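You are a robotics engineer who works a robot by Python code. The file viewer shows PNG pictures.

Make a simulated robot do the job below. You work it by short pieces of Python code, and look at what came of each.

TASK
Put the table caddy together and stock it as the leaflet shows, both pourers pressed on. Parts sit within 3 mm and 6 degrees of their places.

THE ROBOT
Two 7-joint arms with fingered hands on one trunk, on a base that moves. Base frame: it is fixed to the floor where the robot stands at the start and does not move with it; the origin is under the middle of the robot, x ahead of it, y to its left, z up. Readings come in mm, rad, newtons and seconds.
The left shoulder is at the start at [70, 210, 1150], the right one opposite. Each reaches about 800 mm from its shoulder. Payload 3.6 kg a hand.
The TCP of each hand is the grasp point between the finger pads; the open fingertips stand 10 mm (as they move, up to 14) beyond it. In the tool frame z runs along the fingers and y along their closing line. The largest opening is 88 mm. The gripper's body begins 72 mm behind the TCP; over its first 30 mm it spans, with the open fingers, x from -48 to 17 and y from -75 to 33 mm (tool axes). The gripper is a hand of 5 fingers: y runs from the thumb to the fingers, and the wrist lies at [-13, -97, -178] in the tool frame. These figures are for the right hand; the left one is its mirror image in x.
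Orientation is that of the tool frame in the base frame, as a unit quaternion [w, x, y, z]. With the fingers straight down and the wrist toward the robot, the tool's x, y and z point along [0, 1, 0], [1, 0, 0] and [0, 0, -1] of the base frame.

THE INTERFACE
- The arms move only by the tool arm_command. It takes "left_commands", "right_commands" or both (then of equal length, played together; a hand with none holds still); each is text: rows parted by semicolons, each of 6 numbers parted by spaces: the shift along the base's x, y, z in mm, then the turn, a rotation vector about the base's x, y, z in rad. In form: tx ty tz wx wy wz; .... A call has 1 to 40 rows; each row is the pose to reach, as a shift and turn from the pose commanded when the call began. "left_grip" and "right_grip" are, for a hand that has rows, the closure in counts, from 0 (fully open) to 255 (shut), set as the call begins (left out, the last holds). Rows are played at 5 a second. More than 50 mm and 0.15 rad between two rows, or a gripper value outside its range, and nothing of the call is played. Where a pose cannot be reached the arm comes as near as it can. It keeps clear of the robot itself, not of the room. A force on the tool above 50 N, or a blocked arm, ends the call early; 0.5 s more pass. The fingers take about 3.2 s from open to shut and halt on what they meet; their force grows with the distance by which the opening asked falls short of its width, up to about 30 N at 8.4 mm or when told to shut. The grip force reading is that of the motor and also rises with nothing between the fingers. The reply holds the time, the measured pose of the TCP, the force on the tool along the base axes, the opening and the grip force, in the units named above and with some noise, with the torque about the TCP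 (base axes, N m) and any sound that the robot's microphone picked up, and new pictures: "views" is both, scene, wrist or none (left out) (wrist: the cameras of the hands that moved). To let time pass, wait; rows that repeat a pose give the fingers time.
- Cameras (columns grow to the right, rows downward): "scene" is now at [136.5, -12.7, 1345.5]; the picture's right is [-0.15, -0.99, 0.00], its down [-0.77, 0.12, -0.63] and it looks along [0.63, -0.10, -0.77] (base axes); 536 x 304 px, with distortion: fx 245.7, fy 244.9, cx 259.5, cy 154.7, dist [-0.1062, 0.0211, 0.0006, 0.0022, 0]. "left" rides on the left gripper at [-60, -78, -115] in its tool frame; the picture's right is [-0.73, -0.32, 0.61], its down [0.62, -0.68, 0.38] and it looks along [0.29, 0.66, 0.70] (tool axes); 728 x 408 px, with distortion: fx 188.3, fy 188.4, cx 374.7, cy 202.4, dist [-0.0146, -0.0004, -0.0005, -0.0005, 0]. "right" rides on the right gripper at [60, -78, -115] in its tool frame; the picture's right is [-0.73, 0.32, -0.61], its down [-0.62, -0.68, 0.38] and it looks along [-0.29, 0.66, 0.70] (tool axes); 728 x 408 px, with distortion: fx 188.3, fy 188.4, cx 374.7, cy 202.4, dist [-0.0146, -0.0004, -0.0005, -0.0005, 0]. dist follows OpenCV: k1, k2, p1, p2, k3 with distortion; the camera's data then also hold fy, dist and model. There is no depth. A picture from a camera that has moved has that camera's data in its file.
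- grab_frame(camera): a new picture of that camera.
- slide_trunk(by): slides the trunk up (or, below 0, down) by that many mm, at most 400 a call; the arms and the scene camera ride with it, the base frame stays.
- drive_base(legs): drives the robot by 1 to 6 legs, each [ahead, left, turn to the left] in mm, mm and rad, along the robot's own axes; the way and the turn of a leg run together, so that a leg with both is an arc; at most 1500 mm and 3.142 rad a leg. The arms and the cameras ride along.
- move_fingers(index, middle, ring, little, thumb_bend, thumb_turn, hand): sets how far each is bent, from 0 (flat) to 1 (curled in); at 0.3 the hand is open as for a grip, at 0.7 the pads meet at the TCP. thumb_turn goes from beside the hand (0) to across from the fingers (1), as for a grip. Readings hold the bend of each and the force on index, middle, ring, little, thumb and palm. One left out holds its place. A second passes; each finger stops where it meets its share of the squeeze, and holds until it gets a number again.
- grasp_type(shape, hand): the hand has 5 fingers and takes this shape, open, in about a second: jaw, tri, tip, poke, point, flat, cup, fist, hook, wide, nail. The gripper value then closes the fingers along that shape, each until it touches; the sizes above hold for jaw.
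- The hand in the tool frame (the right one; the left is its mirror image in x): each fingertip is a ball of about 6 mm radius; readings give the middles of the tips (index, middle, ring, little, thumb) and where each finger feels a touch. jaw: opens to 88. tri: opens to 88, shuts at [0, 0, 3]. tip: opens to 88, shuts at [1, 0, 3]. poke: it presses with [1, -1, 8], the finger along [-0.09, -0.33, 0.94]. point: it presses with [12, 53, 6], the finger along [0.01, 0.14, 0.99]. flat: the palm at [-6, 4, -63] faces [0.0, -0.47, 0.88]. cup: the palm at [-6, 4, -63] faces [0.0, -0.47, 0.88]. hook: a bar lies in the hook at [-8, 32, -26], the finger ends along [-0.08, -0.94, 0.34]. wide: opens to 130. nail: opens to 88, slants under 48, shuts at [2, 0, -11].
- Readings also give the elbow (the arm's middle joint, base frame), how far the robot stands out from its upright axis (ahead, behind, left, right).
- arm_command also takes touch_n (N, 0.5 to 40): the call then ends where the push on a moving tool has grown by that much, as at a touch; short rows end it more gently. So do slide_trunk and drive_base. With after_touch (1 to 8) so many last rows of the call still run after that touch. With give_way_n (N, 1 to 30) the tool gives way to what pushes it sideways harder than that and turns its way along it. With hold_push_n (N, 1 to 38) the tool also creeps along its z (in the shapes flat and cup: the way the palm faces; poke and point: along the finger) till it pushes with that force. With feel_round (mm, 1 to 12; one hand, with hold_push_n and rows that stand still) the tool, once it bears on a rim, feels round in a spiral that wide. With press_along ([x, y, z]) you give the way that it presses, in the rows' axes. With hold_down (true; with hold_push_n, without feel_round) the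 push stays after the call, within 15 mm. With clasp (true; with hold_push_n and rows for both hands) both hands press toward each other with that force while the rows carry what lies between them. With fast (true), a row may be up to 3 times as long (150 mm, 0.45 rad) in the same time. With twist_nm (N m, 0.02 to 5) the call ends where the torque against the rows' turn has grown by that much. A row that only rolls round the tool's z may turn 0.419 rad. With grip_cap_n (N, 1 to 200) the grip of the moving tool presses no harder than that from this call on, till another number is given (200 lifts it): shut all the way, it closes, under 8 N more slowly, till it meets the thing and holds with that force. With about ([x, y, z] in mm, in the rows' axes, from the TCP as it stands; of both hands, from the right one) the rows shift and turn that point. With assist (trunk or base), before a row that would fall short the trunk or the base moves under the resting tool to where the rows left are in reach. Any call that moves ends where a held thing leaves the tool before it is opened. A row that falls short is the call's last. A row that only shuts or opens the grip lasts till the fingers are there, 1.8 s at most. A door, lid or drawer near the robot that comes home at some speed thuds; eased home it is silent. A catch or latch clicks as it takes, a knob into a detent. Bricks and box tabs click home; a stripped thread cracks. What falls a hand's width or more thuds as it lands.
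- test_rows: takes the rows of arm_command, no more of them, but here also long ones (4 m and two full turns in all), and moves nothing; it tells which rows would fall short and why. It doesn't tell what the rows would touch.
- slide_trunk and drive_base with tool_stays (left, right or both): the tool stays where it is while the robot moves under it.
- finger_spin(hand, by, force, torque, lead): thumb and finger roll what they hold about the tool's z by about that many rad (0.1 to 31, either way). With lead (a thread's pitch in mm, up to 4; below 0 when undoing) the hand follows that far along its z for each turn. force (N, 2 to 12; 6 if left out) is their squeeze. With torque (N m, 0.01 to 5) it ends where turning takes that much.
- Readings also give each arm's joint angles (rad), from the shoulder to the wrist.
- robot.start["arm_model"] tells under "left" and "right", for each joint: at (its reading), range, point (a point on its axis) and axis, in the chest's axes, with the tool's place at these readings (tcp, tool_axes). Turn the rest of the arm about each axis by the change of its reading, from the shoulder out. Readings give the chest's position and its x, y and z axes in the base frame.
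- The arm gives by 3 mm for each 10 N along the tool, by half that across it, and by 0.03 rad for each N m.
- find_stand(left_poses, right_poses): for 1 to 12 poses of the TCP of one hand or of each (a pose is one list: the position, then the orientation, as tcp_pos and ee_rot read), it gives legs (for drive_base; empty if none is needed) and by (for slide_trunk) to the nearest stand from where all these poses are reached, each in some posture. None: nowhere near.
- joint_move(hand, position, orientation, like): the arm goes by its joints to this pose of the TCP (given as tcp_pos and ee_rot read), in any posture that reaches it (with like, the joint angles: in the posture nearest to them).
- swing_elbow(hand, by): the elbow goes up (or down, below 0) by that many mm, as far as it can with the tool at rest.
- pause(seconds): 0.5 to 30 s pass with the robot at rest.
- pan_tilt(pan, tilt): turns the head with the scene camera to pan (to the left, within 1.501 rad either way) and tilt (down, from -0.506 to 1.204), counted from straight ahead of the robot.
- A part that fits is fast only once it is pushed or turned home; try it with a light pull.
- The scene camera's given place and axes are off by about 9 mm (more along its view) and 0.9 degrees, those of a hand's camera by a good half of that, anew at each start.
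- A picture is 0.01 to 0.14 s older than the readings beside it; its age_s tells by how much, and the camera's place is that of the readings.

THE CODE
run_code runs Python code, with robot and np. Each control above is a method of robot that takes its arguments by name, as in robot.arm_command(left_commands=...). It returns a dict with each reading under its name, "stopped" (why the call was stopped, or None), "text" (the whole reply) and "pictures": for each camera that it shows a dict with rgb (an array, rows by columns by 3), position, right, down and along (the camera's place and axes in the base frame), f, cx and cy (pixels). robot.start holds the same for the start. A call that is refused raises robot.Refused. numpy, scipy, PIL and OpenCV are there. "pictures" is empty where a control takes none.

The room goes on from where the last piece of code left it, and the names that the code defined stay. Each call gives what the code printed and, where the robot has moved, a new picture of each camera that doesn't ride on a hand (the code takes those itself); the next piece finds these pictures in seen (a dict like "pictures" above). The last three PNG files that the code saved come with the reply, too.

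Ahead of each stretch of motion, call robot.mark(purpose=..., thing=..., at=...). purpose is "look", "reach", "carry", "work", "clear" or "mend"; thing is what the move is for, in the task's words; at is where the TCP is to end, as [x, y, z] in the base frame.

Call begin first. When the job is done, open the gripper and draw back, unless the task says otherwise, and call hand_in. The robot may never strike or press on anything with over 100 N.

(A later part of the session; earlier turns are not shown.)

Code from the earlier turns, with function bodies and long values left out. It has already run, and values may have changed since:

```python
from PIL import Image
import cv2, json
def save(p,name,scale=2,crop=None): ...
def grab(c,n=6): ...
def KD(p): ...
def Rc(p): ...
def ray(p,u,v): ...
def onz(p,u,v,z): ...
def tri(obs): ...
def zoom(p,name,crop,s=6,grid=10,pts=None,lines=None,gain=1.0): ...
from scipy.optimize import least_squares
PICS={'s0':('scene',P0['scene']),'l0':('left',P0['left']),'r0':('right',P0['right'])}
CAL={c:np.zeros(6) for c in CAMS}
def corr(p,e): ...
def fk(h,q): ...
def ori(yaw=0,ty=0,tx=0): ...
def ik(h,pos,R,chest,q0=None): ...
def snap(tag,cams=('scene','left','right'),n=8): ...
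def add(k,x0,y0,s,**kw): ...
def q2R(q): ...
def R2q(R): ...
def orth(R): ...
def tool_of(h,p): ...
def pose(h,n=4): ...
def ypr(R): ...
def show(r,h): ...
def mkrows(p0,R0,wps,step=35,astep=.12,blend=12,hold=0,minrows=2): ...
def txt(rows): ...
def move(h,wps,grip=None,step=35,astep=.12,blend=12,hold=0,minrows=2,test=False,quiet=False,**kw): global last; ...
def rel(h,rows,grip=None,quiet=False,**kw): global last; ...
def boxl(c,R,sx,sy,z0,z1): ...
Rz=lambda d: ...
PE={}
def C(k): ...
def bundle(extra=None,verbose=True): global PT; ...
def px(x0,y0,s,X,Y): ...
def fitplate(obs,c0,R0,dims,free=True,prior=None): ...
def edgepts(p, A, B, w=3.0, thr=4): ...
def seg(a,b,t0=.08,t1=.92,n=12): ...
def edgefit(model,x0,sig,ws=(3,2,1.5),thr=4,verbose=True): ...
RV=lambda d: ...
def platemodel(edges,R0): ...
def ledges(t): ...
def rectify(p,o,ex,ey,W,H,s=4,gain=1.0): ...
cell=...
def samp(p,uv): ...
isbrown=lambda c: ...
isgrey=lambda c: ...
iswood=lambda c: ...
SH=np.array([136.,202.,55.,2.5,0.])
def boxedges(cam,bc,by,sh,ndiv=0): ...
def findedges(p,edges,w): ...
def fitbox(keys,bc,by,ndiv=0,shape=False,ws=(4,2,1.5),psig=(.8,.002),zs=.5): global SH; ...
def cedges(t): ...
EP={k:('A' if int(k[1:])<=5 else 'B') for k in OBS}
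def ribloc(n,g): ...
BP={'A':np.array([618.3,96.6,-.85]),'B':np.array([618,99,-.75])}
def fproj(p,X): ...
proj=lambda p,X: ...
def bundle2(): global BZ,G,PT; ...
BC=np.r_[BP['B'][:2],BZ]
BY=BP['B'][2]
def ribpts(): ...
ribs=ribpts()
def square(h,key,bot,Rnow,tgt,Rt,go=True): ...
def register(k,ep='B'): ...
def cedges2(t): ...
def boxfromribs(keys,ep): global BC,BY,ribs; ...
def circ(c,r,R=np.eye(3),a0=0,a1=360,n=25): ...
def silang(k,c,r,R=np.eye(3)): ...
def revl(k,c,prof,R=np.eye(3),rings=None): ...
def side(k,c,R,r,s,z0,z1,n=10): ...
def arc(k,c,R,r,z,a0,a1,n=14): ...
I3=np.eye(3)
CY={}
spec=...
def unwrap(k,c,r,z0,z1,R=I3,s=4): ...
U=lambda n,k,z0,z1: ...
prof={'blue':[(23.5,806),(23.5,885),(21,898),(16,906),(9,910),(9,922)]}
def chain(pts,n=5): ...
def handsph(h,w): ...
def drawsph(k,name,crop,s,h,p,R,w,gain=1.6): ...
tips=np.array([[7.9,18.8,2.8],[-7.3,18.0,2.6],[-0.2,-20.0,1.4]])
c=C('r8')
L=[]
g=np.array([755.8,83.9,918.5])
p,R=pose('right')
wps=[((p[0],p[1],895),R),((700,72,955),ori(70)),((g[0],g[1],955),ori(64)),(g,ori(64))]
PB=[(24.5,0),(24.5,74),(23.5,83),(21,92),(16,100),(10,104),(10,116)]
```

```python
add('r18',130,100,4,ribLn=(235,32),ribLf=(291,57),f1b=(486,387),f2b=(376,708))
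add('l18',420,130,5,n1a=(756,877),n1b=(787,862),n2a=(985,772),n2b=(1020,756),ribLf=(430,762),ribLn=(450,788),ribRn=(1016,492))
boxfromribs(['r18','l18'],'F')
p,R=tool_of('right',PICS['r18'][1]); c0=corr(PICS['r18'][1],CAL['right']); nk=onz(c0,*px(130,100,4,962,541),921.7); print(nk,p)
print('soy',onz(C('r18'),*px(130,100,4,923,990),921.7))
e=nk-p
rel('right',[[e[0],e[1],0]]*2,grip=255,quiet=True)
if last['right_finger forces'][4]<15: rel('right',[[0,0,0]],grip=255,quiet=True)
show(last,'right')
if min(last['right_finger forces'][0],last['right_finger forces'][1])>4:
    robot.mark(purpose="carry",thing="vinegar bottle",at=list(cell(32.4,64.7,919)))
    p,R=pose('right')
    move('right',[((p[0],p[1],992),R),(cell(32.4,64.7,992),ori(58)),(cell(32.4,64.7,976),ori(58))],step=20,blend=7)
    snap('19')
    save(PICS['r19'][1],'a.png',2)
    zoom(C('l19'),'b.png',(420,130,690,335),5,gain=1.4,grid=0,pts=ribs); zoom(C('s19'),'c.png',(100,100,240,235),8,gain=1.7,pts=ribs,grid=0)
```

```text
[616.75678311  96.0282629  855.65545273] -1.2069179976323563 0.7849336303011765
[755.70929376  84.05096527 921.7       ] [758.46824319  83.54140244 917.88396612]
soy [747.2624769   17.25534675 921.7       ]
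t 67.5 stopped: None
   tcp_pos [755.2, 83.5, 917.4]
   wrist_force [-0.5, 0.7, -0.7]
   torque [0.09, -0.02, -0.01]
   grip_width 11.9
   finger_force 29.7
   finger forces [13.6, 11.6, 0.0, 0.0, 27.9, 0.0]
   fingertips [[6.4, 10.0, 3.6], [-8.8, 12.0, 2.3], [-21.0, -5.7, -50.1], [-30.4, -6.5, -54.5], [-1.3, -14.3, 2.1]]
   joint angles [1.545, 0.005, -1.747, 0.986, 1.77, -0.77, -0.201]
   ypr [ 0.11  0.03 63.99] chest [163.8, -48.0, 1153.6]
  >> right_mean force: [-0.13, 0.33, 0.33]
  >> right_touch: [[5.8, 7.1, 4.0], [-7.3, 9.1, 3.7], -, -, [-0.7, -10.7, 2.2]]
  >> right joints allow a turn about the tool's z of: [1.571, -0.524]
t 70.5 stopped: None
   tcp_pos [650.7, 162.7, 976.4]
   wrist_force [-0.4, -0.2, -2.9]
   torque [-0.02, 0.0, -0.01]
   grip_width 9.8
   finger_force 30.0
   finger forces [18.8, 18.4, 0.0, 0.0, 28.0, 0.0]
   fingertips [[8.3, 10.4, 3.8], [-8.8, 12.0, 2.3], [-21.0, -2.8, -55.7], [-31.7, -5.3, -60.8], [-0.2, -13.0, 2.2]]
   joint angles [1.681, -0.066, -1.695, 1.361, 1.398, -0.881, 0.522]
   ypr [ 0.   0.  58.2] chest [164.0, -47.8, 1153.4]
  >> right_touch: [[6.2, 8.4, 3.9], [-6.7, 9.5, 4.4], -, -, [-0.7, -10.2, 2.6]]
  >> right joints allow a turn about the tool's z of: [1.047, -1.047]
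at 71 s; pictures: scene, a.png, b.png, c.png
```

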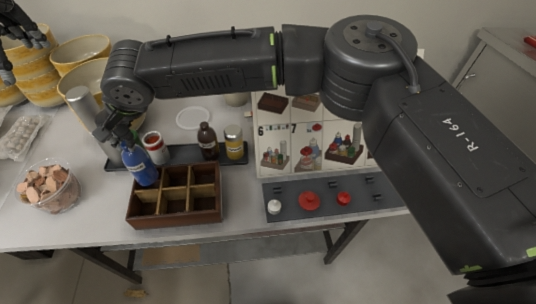

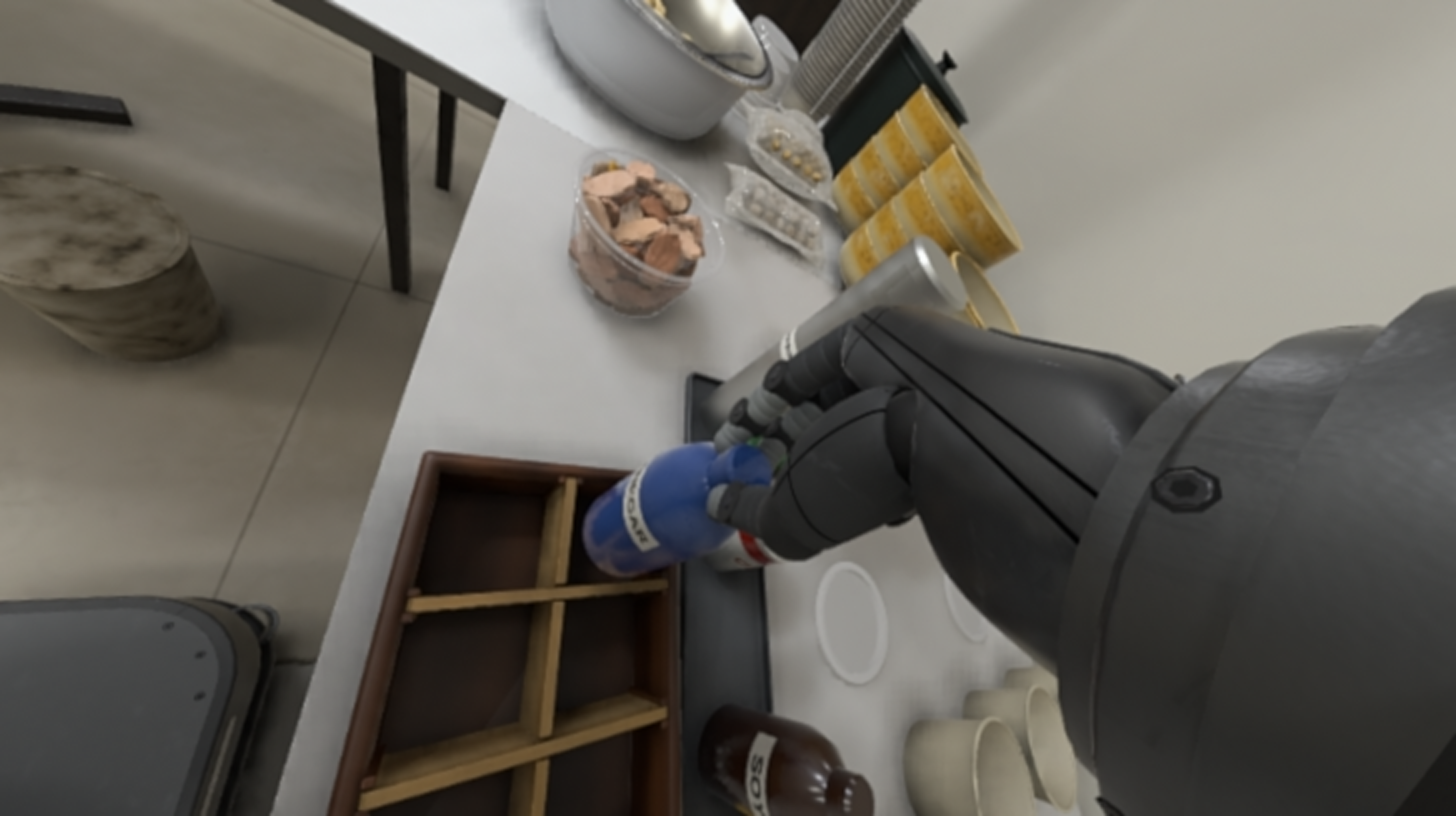

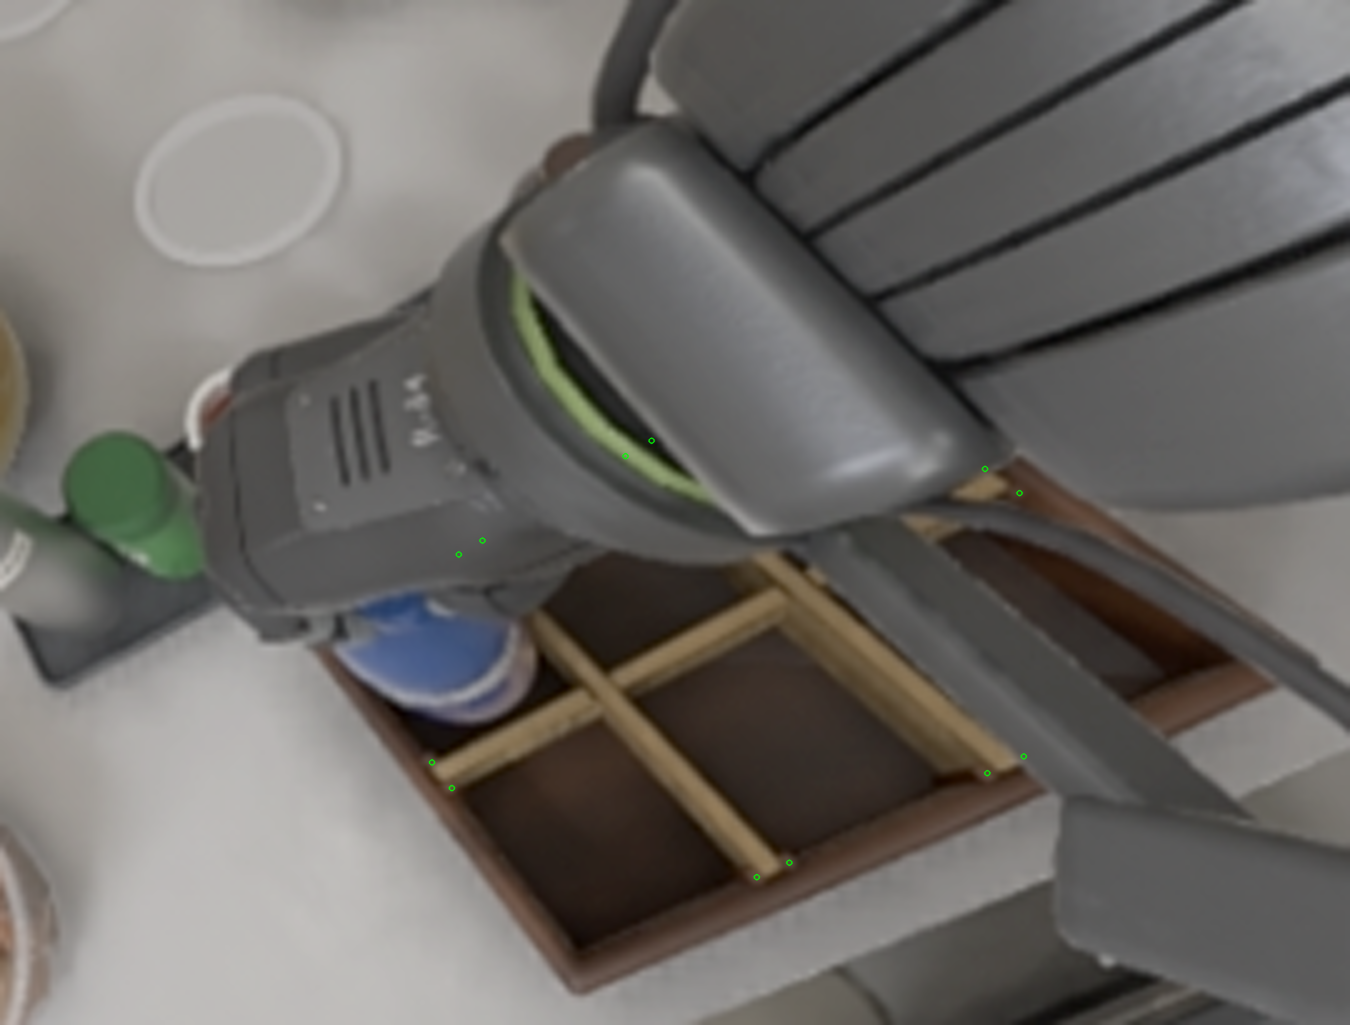

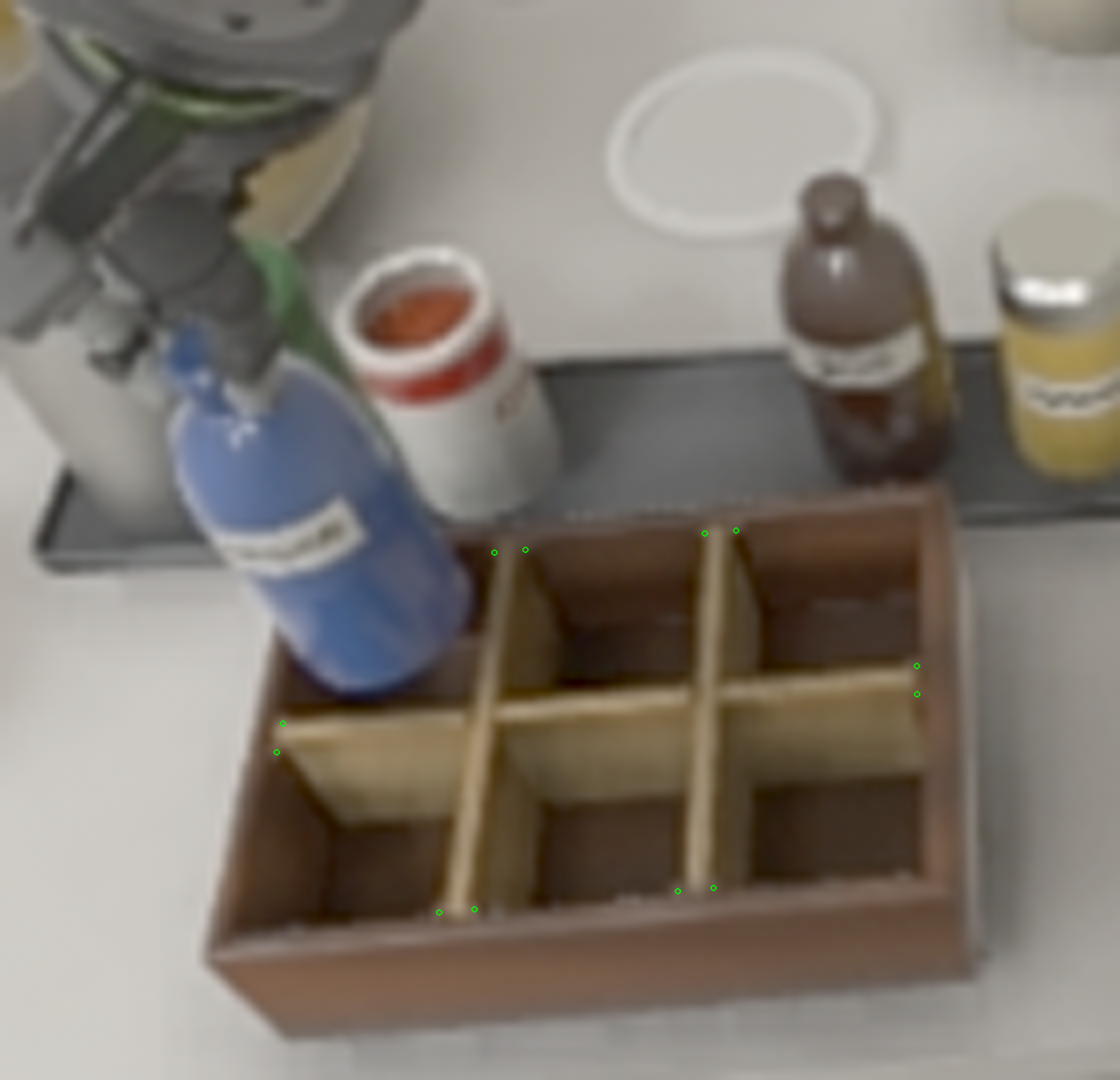

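```python
def contour(k,c,R,prof,s,z0,z1,n=12,cam=None):
    pr=np.array(prof,float); cam=R.T@((C(k)['position'] if cam is None else cam)-c); D=np.hypot(cam[0],cam[1]); a0=np.arctan2(cam[1],cam[0])
    def P(z):
        r=np.interp(z,pr[:,1],pr[:,0]); dr=(np.interp(z+1.5,pr[:,1],pr[:,0])-np.interp(z-1.5,pr[:,1],pr[:,0]))/3
        a=a0+s*np.arccos(np.clip((r+dr*(cam[2]-z))/D,-1,1)); return c+(R@np.stack([r*np.cos(a),r*np.sin(a),z])).T
    z=np.linspace(z0,z1,n); return (k,(P(z),P(z+.3)))
# box shape from the pictures that are tied to the ribs
def shapefit(keys):
    global SH
    x=np.array([137,202,54,2.5,0.]);x0=x.copy();sg=np.array([3,3,3,.7,1.5])
    bp=lambda k:(np.r_[BP[EP[k]][:2],BZ],BP[EP[k]][2])
    for w in(4,2,1.5):
        E={k:findedges(C(k),boxedges(C(k)['position'],*bp(k),x),w) for k in keys}; cs={k:C(k) for k in keys}
        def f(x):
            r=[]
            for k in keys:
                for m,e in zip(boxedges(cs[k]['position'],*bp(k),x),E[k]):
                    if len(e[0]): r.append(((proj(cs[k],m[1][e[0]])-e[1])*e[2]).sum(1)/2)
            return np.concatenate(r+[(x-x0)/sg])
        s=least_squares(f,x,loss='soft_l1');x=s.x
    SH=x;print(SH.round(2),np.std(s.fun)*2)
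shapefit(['r4','r5','r7','r9','r10','r11','r13','r14','r15','r16','r17','r18','l18','l13','l1','r1','r0','s1','s4'])
def autoreg(keys,ws=(4,2,1.5)):
    sp=np.array([.9,.9,.9,.002,.002,.002])
    for k in keys:
        base=corr(PICS[k][1],CAL[PICS[k][0]]); e=np.zeros(6); M=boxedges(base['position'],BC,BY,SH,3)
        for w in ws:
            E=findedges(corr(base,e),M,w if k[0]!='s' else min(w,2)); A=np.concatenate([m[1][q[0]] for m,q in zip(M,E)])
            if len(A)<5: break
            Q=np.concatenate([q[1] for q in E]);N=np.concatenate([q[2] for q in E])
            s=least_squares(lambda e:np.r_[((proj(corr(base,e),A)-Q)*N).sum(1)/.8,e/sp],e,loss='soft_l1',x_scale=sp);e=s.x
        PE[k]=e; print(k,'n',[len(q[0]) for q in E],'rms',round(float(np.std(s.fun[:-6])*.8),2) if len(A)>=5 else None,e[:3].round(1),np.degrees(e[3:]).round(2))
autoreg(['r19','l19','s19'])
PB=[(24.5,0),(24.5,76),(24,84),(22,92),(17,100),(10.2,104),(10.2,116)]
def fitcyl(parts,prof,c0,sig=(3,3,1.5,2,2),ws=(4,2,1.5),t0=(0,0),thr=3):
    pr=np.array(prof,float); cams={p[0]:C(p[0])['position'] for p in parts}
    def m(x):
        R=RV([x[3],x[4],0]); o=[]
        for p in parts:
            k=p[0]
            if p[1]=='side':
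                for s in (p[4:] or (1,-1)): o.append(contour(k,x[:3],R,prof,s,p[2],p[3],10,cams[k]))
            else:
                d=R.T@(cams[k]-x[:3]); a=np.degrees(np.arctan2(d[1],d[0])); cc=x[:3]+R@[0,0,p[3]]
                o.append((k,(circ(cc,p[2],R,a+p[4],a+p[5],14),circ(cc,p[2],R,a+p[4]+1,a+p[5]+1,14))))
        return o
    x=edgefit(m,[*c0,*t0],sig,ws=ws,thr=thr); return x[:3],RV([x[3],x[4],0])
p,R=tool_of('right',PICS['r19'][1])
c,Rb=fitcyl([('r19','side',25,72),('r19','arc',24.2,.8,-65,65),('r19','arc',10,116,90,150),('s19','side',5,72),('s19','arc',24.2,.8,-65,65)],PB,p+[0,0,-112])
print('base',c,'cell',cell(32.4,64.7,0),'neck',c+Rb@[0,0,112],'tcp',p)
zoom(C('r19'),'a.png',(190,180,420,380),6,gain=1.8,lines=revl('r19',c,PB,Rb,rings=(0,5,6)),pts=ribs,grid=0)
zoom(C('s19'),'b.png',(100,110,240,235),6,gain=1.7,lines=revl('s19',c,PB,Rb,rings=(0,5,6)),pts=ribs,grid=0)
Image.fromarray(np.vstack([unwrap(k,c,24.5,40,80,Rb) for k in('r19','s19')])).save('c.png')
```

```text
[139.01 203.36  54.31   1.03   0.39] 0.5610752005800638
r19 n [0, 16, 18, 0, 0, 0, 0, 0, 22, 15, 19] rms 0.3 [-0.6  1.5  1.7] [0.01 0.03 0.02]
l19 n [0, 19, 22, 3, 0, 0, 0, 0, 22, 15, 10] rms 0.31 [1.1 0.7 0.8] [-0.04  0.01 -0.01]
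s19 n [1, 24, 18, 1, 0, 0, 7, 0, 28, 10, 19] rms 0.44 [0.1 0.4 0.3] [-0.05 -0.01  0.02]
r19 n10 0.25/0.44 | r19 n8 0.54/0.56 | r19 n14 0.08/0.29 | r19 n14 -0.06/0.49 | s19 n9 -1.25/0.33 | s19 n10 0.41/0.66 | s19 n14 -0.07/0.19
x [647.57 157.88 865.78  -2.08   3.15] 
sd [0.21 0.19 0.57 0.22 0.27]
base [647.57173824 157.88269382 865.78063014] cell [650.51237993 160.03146347   0.        ] neck [653.72816274 161.94003097 977.53767221] tcp [650.22020959 162.47424042 977.76941958]
at 71 s; pictures: a.png, b.png, c.png
```

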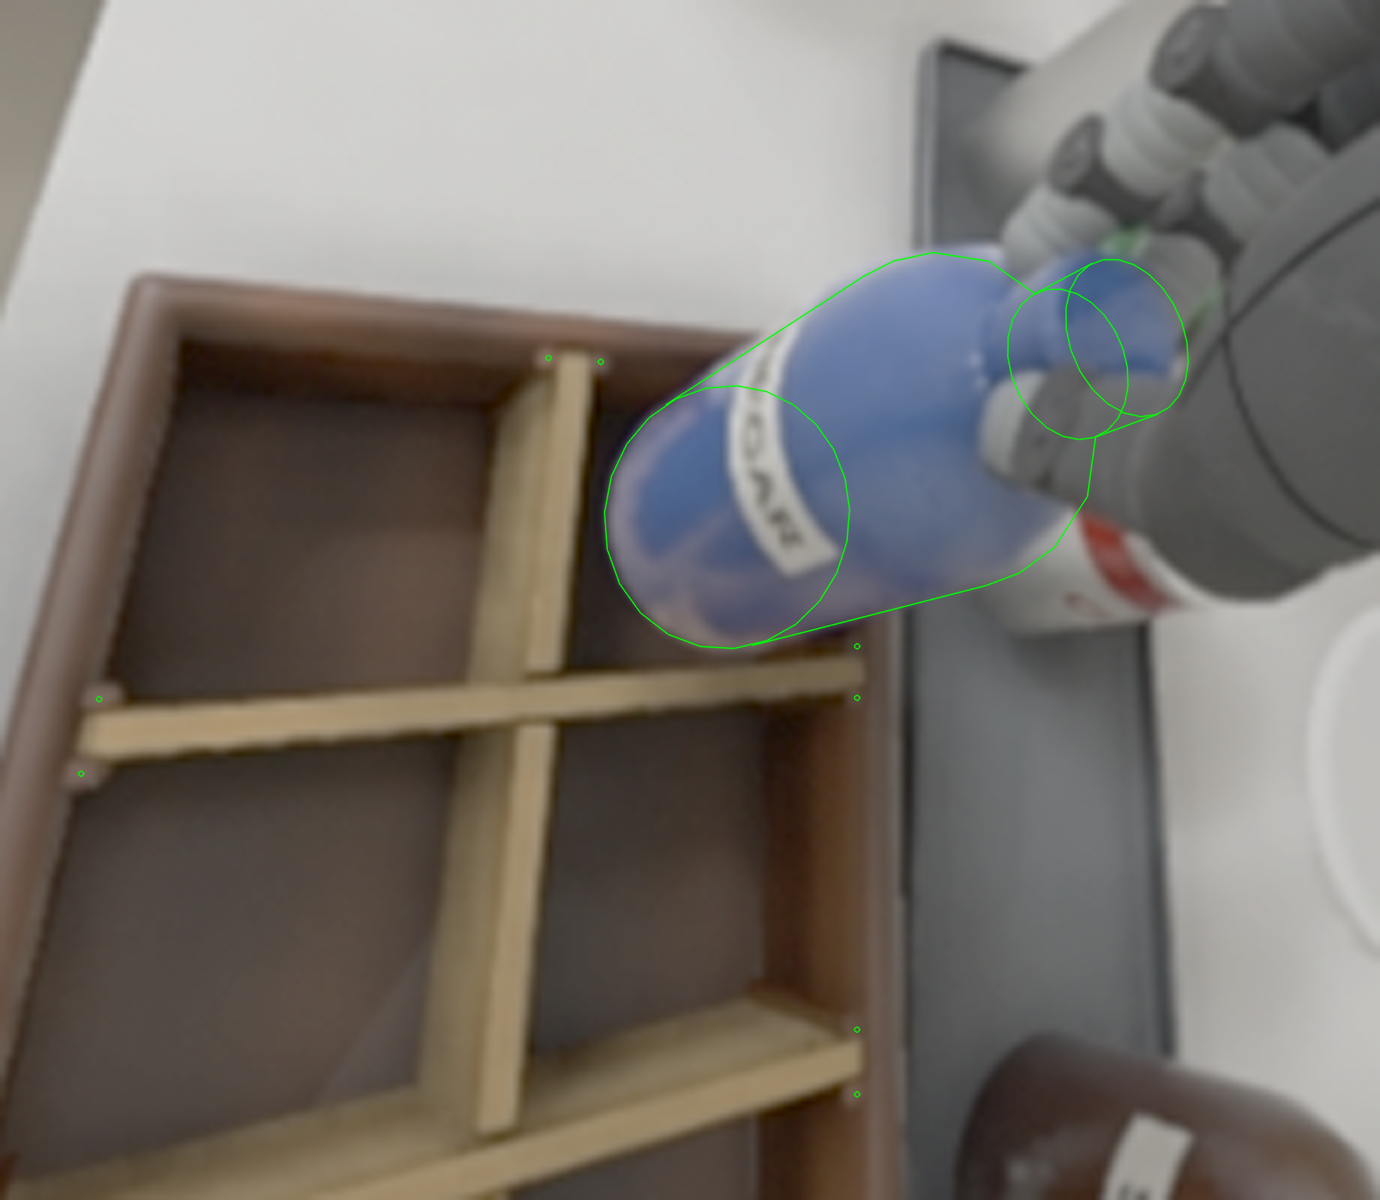

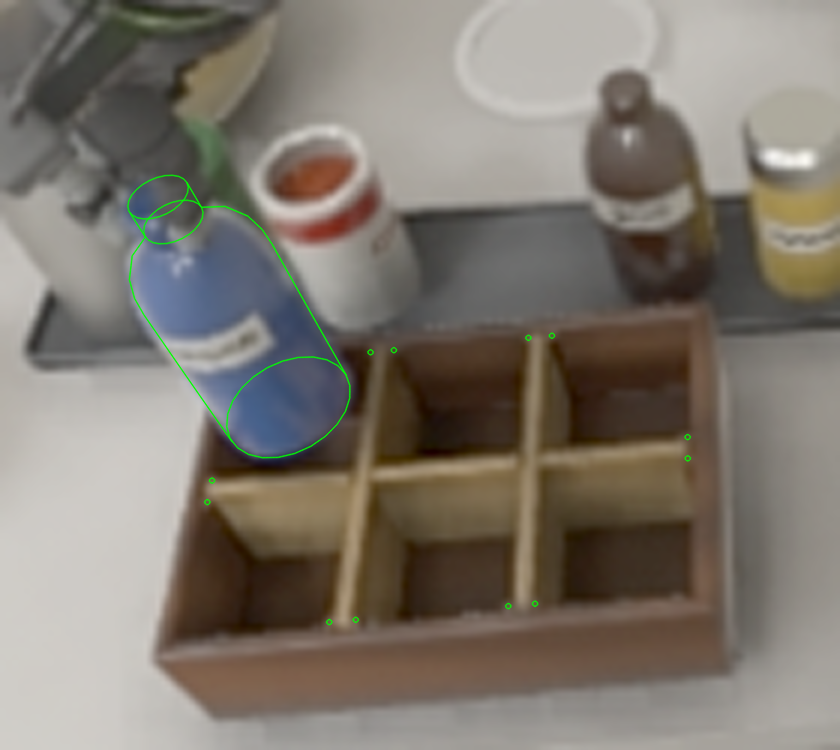

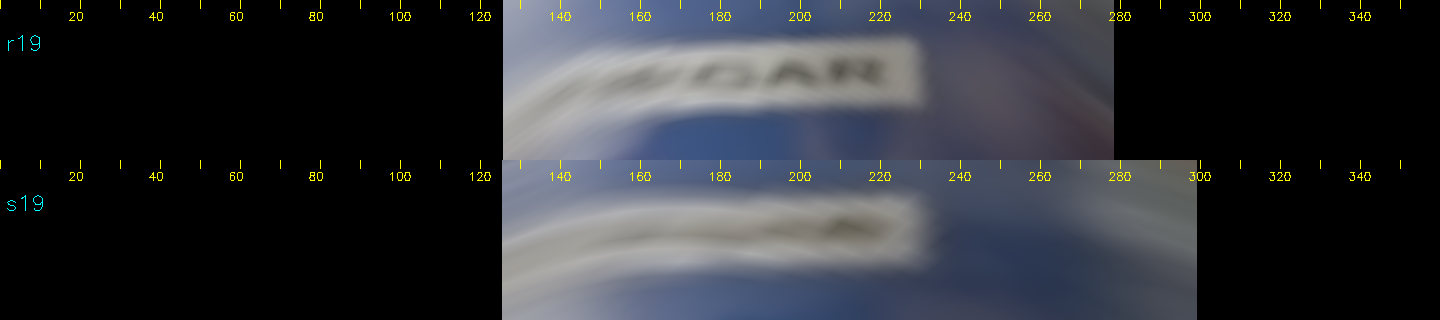

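```python
def toolreg(k): return tool_of(PICS[k][0],corr(PICS[k][1],PE.get(k,np.zeros(6))))
def fitcyl(parts,prof,g0,zg,sig=(.4,.4,.7,3,3,.5),ws=(4,2,1.5),t0=(0,0),thr=3,verbose=True):
    cams={p[0]:C(p[0])['position'] for p in parts}
    def m(x):
        R=RV([x[3],x[4],0]); o=[]; c=x[:3]-R@[0,0,zg]; pf=np.array(prof,float)+[x[5],0]
        for p in parts:
            k=p[0]
            if p[1]=='side':
                for s in (p[4:] or (1,-1)): o.append(contour(k,c,R,pf,s,p[2],p[3],10,cams[k]))
            else:
                d=R.T@(cams[k]-c); a=np.degrees(np.arctan2(d[1],d[0])); cc=c+R@[0,0,p[3]]
                o.append((k,(circ(cc,p[2]+x[5],R,a+p[4],a+p[5],14),circ(cc,p[2]+x[5],R,a+p[4]+1,a+p[5]+1,14))))
        return o
    x=edgefit(m,[*g0,*t0,0],sig,ws=ws,thr=thr,verbose=verbose); R=RV([x[3],x[4],0]); return x[:3]-R@[0,0,zg],R
p,R=toolreg('r19')
c,Rb=fitcyl([('r19','side',25,72),('r19','arc',24.2,.8,-65,65),('s19','side',5,72),('s19','arc',24.2,.8,-65,65),('l19','arc',24.2,.8,-40,40)],PB,p+R@[-.3,0,0],112,sig=(.25,.25,.7,3,3,.5))
print('base',c,'cell',cell(32.4,64.7,0),'tcp',p)
zoom(C('r19'),'a.png',(270,200,420,310),7,gain=1.8,lines=revl('r19',c,PB,Rb,rings=(0,5,6)),grid=0)
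zoom(C('l19'),'b.png',(460,220,560,300),8,gain=1.7,lines=revl('l19',c,PB,Rb,rings=(0,1,6)),pts=ribs,grid=0)
Image.fromarray(np.vstack([unwrap(k,c,24.8,40,80,Rb) for k in('r19','s19')])).save('c.png')
```

```text
r19 n10 0.32/0.48 | r19 n9 0.04/0.57 | r19 n14 -0.16/0.19 | s19 n9 -1.13/0.47 | s19 n9 0.25/0.50 | s19 n14 0.11/0.22 | l19 n14 0.10/0.10
x [651.45 162.05 976.33  -2.07   1.36   0.33] 
sd [0.29 0.33 0.54 0.23 0.19 0.14]
base [648.7963702  157.99762514 864.43577749] cell [650.51237993 160.03146347   0.        ] tcp [651.07038469 161.90452192 975.67834333]
at 71 s; pictures: a.png, b.png, c.png
```

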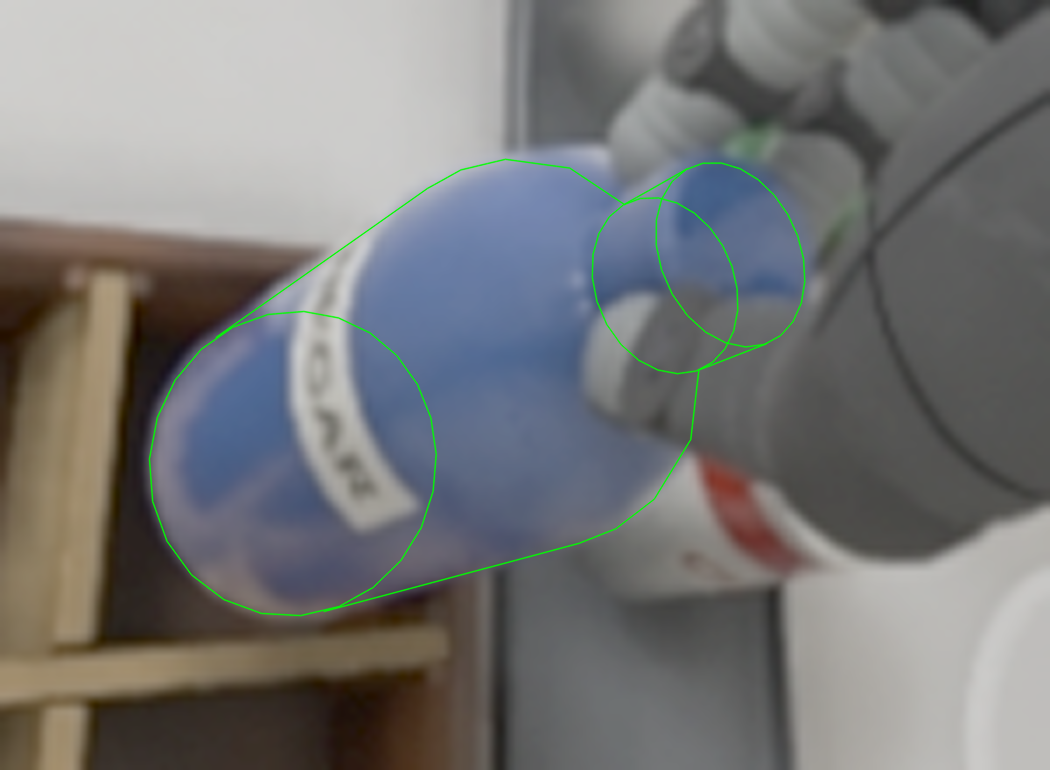

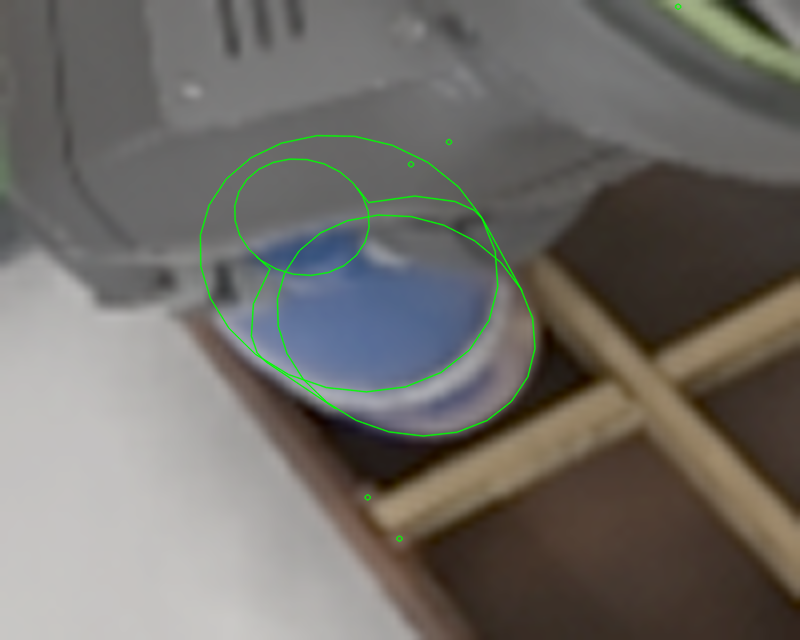

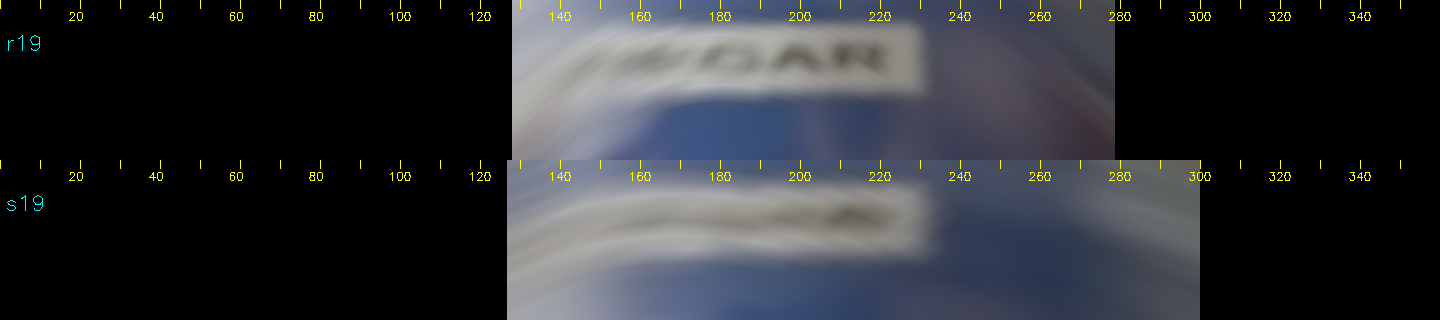

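```python
FL=BZ-50.2
sh,w=square('right','r19',c,I3,cell(32.4,64.7,c[2]),Rz(7),go=False)
d=c[2]-FL
rel('right',[[sh[0]*t,sh[1]*t,-z,*(w*t)] for t,z in ((.5,2),(1,7),(1,18),(1,31),(1,43),(1,d-8),(1,d-5))],quiet=True)
snap('20'); autoreg(['r20','l20','s20'])
p,R=toolreg('r20')
c,Rb=fitcyl([('r20','side',45,75),('s20','side',40,72),('l20','arc',24.5,72,-60,0)],PB,p+R@[-.5,0.2,0],112,sig=(.25,.25,.7,.5,.5,.5),t0=(-2.2,1.1),ws=(2,1.5))
print('base',c,'cell',cell(32.4,64.7,0),'tcp',p,last['right_wrist_force'])
zoom(C('r20'),'a.png',(200,160,420,360),6,gain=1.8,lines=revl('r20',c,PB,Rb,rings=(0,5,6)),grid=0,pts=ribs)
zoom(C('l20'),'b.png',(460,200,580,310),8,gain=1.7,lines=revl('l20',c,PB,Rb,rings=(0,1,6)),pts=ribs,grid=0)
```

```text
shift [1.16 2.17 0.  ] [0. 0. 7.]
r20 n [0, 15, 17, 0, 0, 0, 0, 0, 19, 16, 11] rms 0.38 [-0.8  1.8  1.5] [0.06 0.02 0.05]
l20 n [0, 17, 19, 9, 0, 0, 0, 0, 19, 13, 0] rms 0.31 [0.6 0.4 0.4] [-0.03  0.03 -0.02]
s20 n [1, 24, 17, 0, 0, 0, 7, 0, 28, 12, 16] rms 0.43 [0.1 0.4 0.2] [-0.05 -0.01  0.03]
r20 n10 0.14/0.11 | r20 n10 -0.15/0.20 | s20 n10 -0.38/0.14 | s20 n9 0.10/0.50 | l20 n14 -0.37/0.22
x [649.78 164.06 921.13  -2.65   1.06   0.53] 
sd [0.55 0.25 2.43 0.36 0.47 0.18]
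base [647.71658587 158.87688963 809.26688324] cell [650.51237993 160.03146347   0.        ] tcp [650.86167663 163.98165187 922.72359649] [-0.5, -0.5, -2.3]
at 72 s; pictures: scene, a.png, b.png
```

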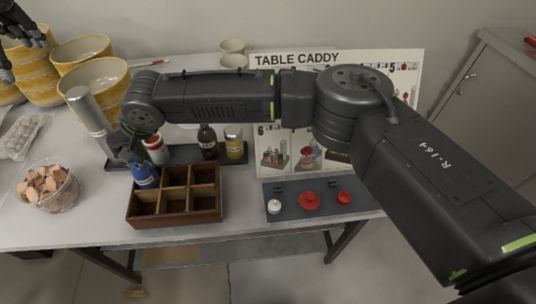

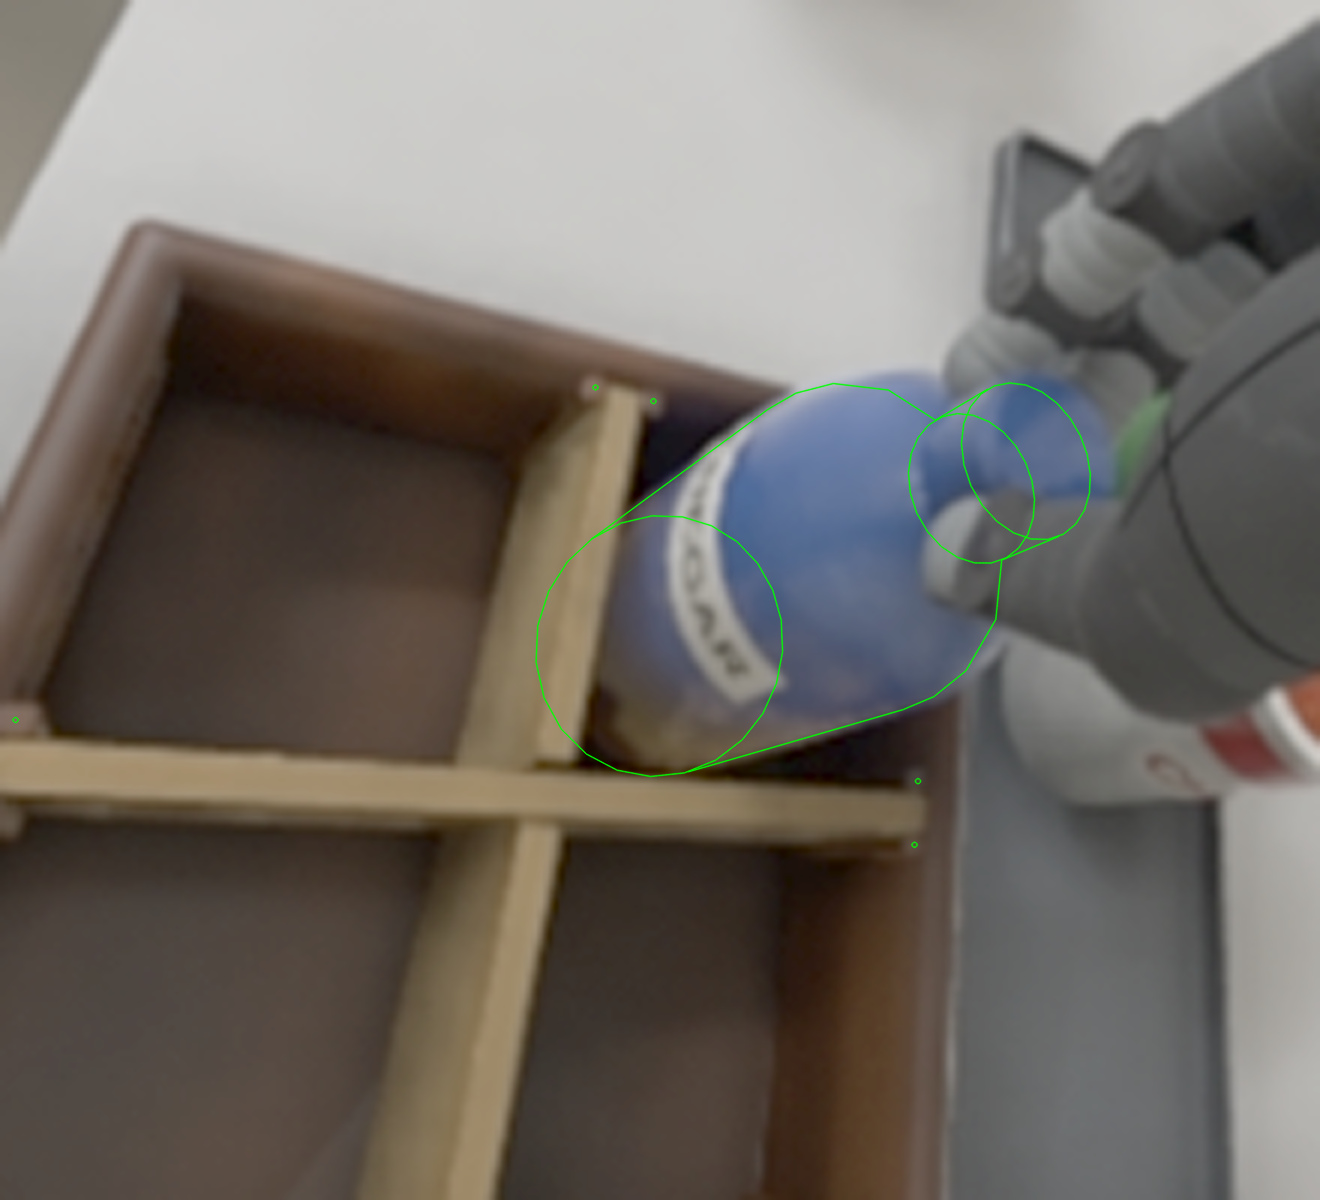

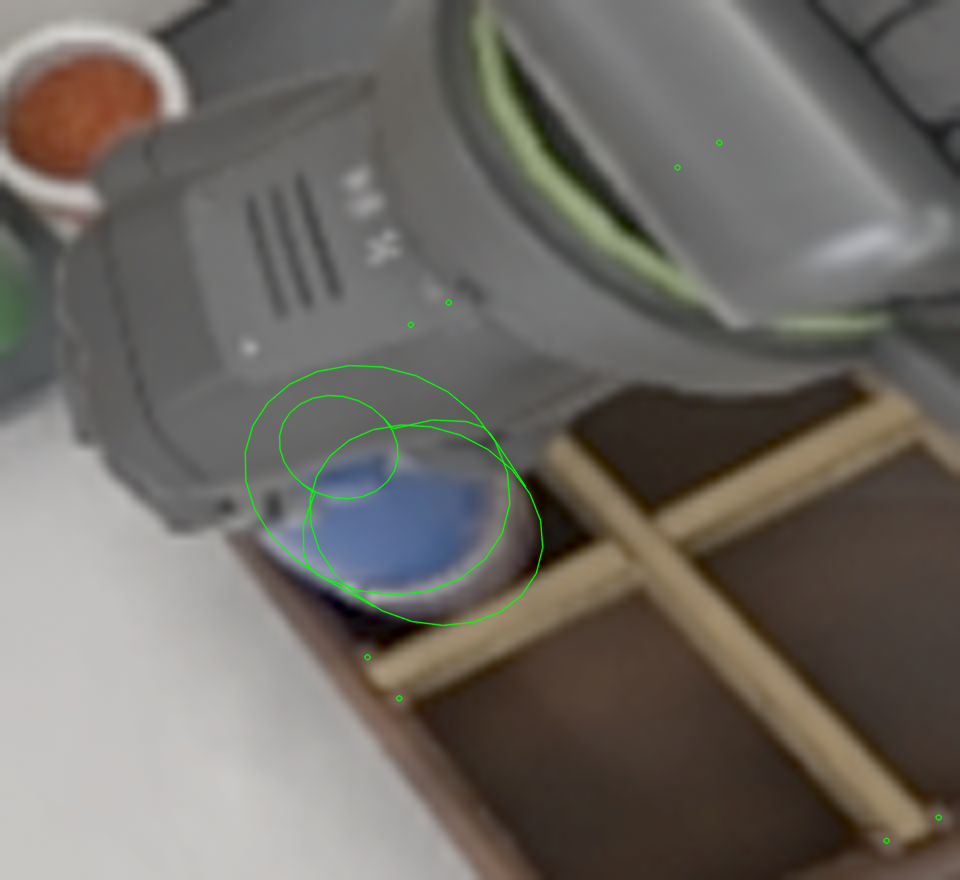

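```python
rel('right',[[1.6,.4,-z] for z in (1,2.5,4,5.5,7,8.5)],touch_n=3)
robot.mark(purpose="clear",thing="vinegar bottle",at=list(cell(32.4,64.7,950)))
rel('right',[[0,0,0]],grip=135,quiet=True); print(last['right_grip_width'])
snap('21'); autoreg(['r21','l21','s21'])
zoom(C('r21'),'a.png',(260,170,420,320),8,gain=1.8,lines=revl('r21',cell(32.4,64.7,FL),PB,rings=(6,)),grid=0,pts=ribs)
zoom(C('l21'),'b.png',(460,200,580,310),8,gain=1.7,lines=revl('l21',cell(32.4,64.7,FL),PB,rings=(1,6)),pts=ribs,grid=0)
zoom(C('s21'),'c.png',(100,110,240,235),7,gain=1.7,lines=revl('s21',cell(32.4,64.7,FL),PB,rings=(6,)),pts=ribs,grid=0)
```

```text
t 73.7 stopped: stopped in row 5 (right hand): the force on the tool changed by as much as was asked; the commanded pose now lies on the row's line, as far along as the tool got
   tcp_pos [654.5, 164.4, 921.0]
   wrist_force [0.0, -0.3, -1.6]
   torque [0.05, 0.02, -0.02]
   grip_width 9.3
   finger_force 30.0
   finger forces [21.2, 19.5, 0.0, 0.1, 30.7, 0.1]
   fingertips [[8.0, 8.9, 3.5], [-4.4, 11.5, 2.8], [-21.0, -2.8, -55.7], [-31.7, -5.3, -60.8], [-1.2, -14.6, 1.7]]
   joint angles [1.473, -0.072, -1.616, 1.286, 1.311, -0.88, 0.298]
   ypr [ 0.14 -0.09 65.04] chest [164.0, -48.7, 1153.0]
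  >> right_touch: [[5.6, 6.2, 3.1], [-5.1, 9.8, 4.4], -, -, [-0.2, -12.2, 1.7]]
  >> right joints allow a turn about the tool's z of: [1.222, -0.873]
  >> stopped in row 5 (right hand): the force on the tool changed by as much as was asked; the commanded pose now lies on the row's line, as far along as the tool got
41.7
r21 n [0, 15, 17, 0, 0, 0, 0, 0, 19, 18, 10] rms 0.38 [-0.5  1.   2.2] [0.11 0.02 0.04]
l21 n [0, 17, 20, 10, 0, 0, 0, 0, 21, 13, 0] rms 0.35 [0.7 0.4 0.4] [-0.03  0.03 -0.03]
s21 n [1, 24, 17, 0, 0, 0, 7, 0, 28, 12, 17] rms 0.43 [0.1 0.4 0.2] [-0.06 -0.    0.03]
at 75 s; pictures: scene, a.png, b.png, c.png
```

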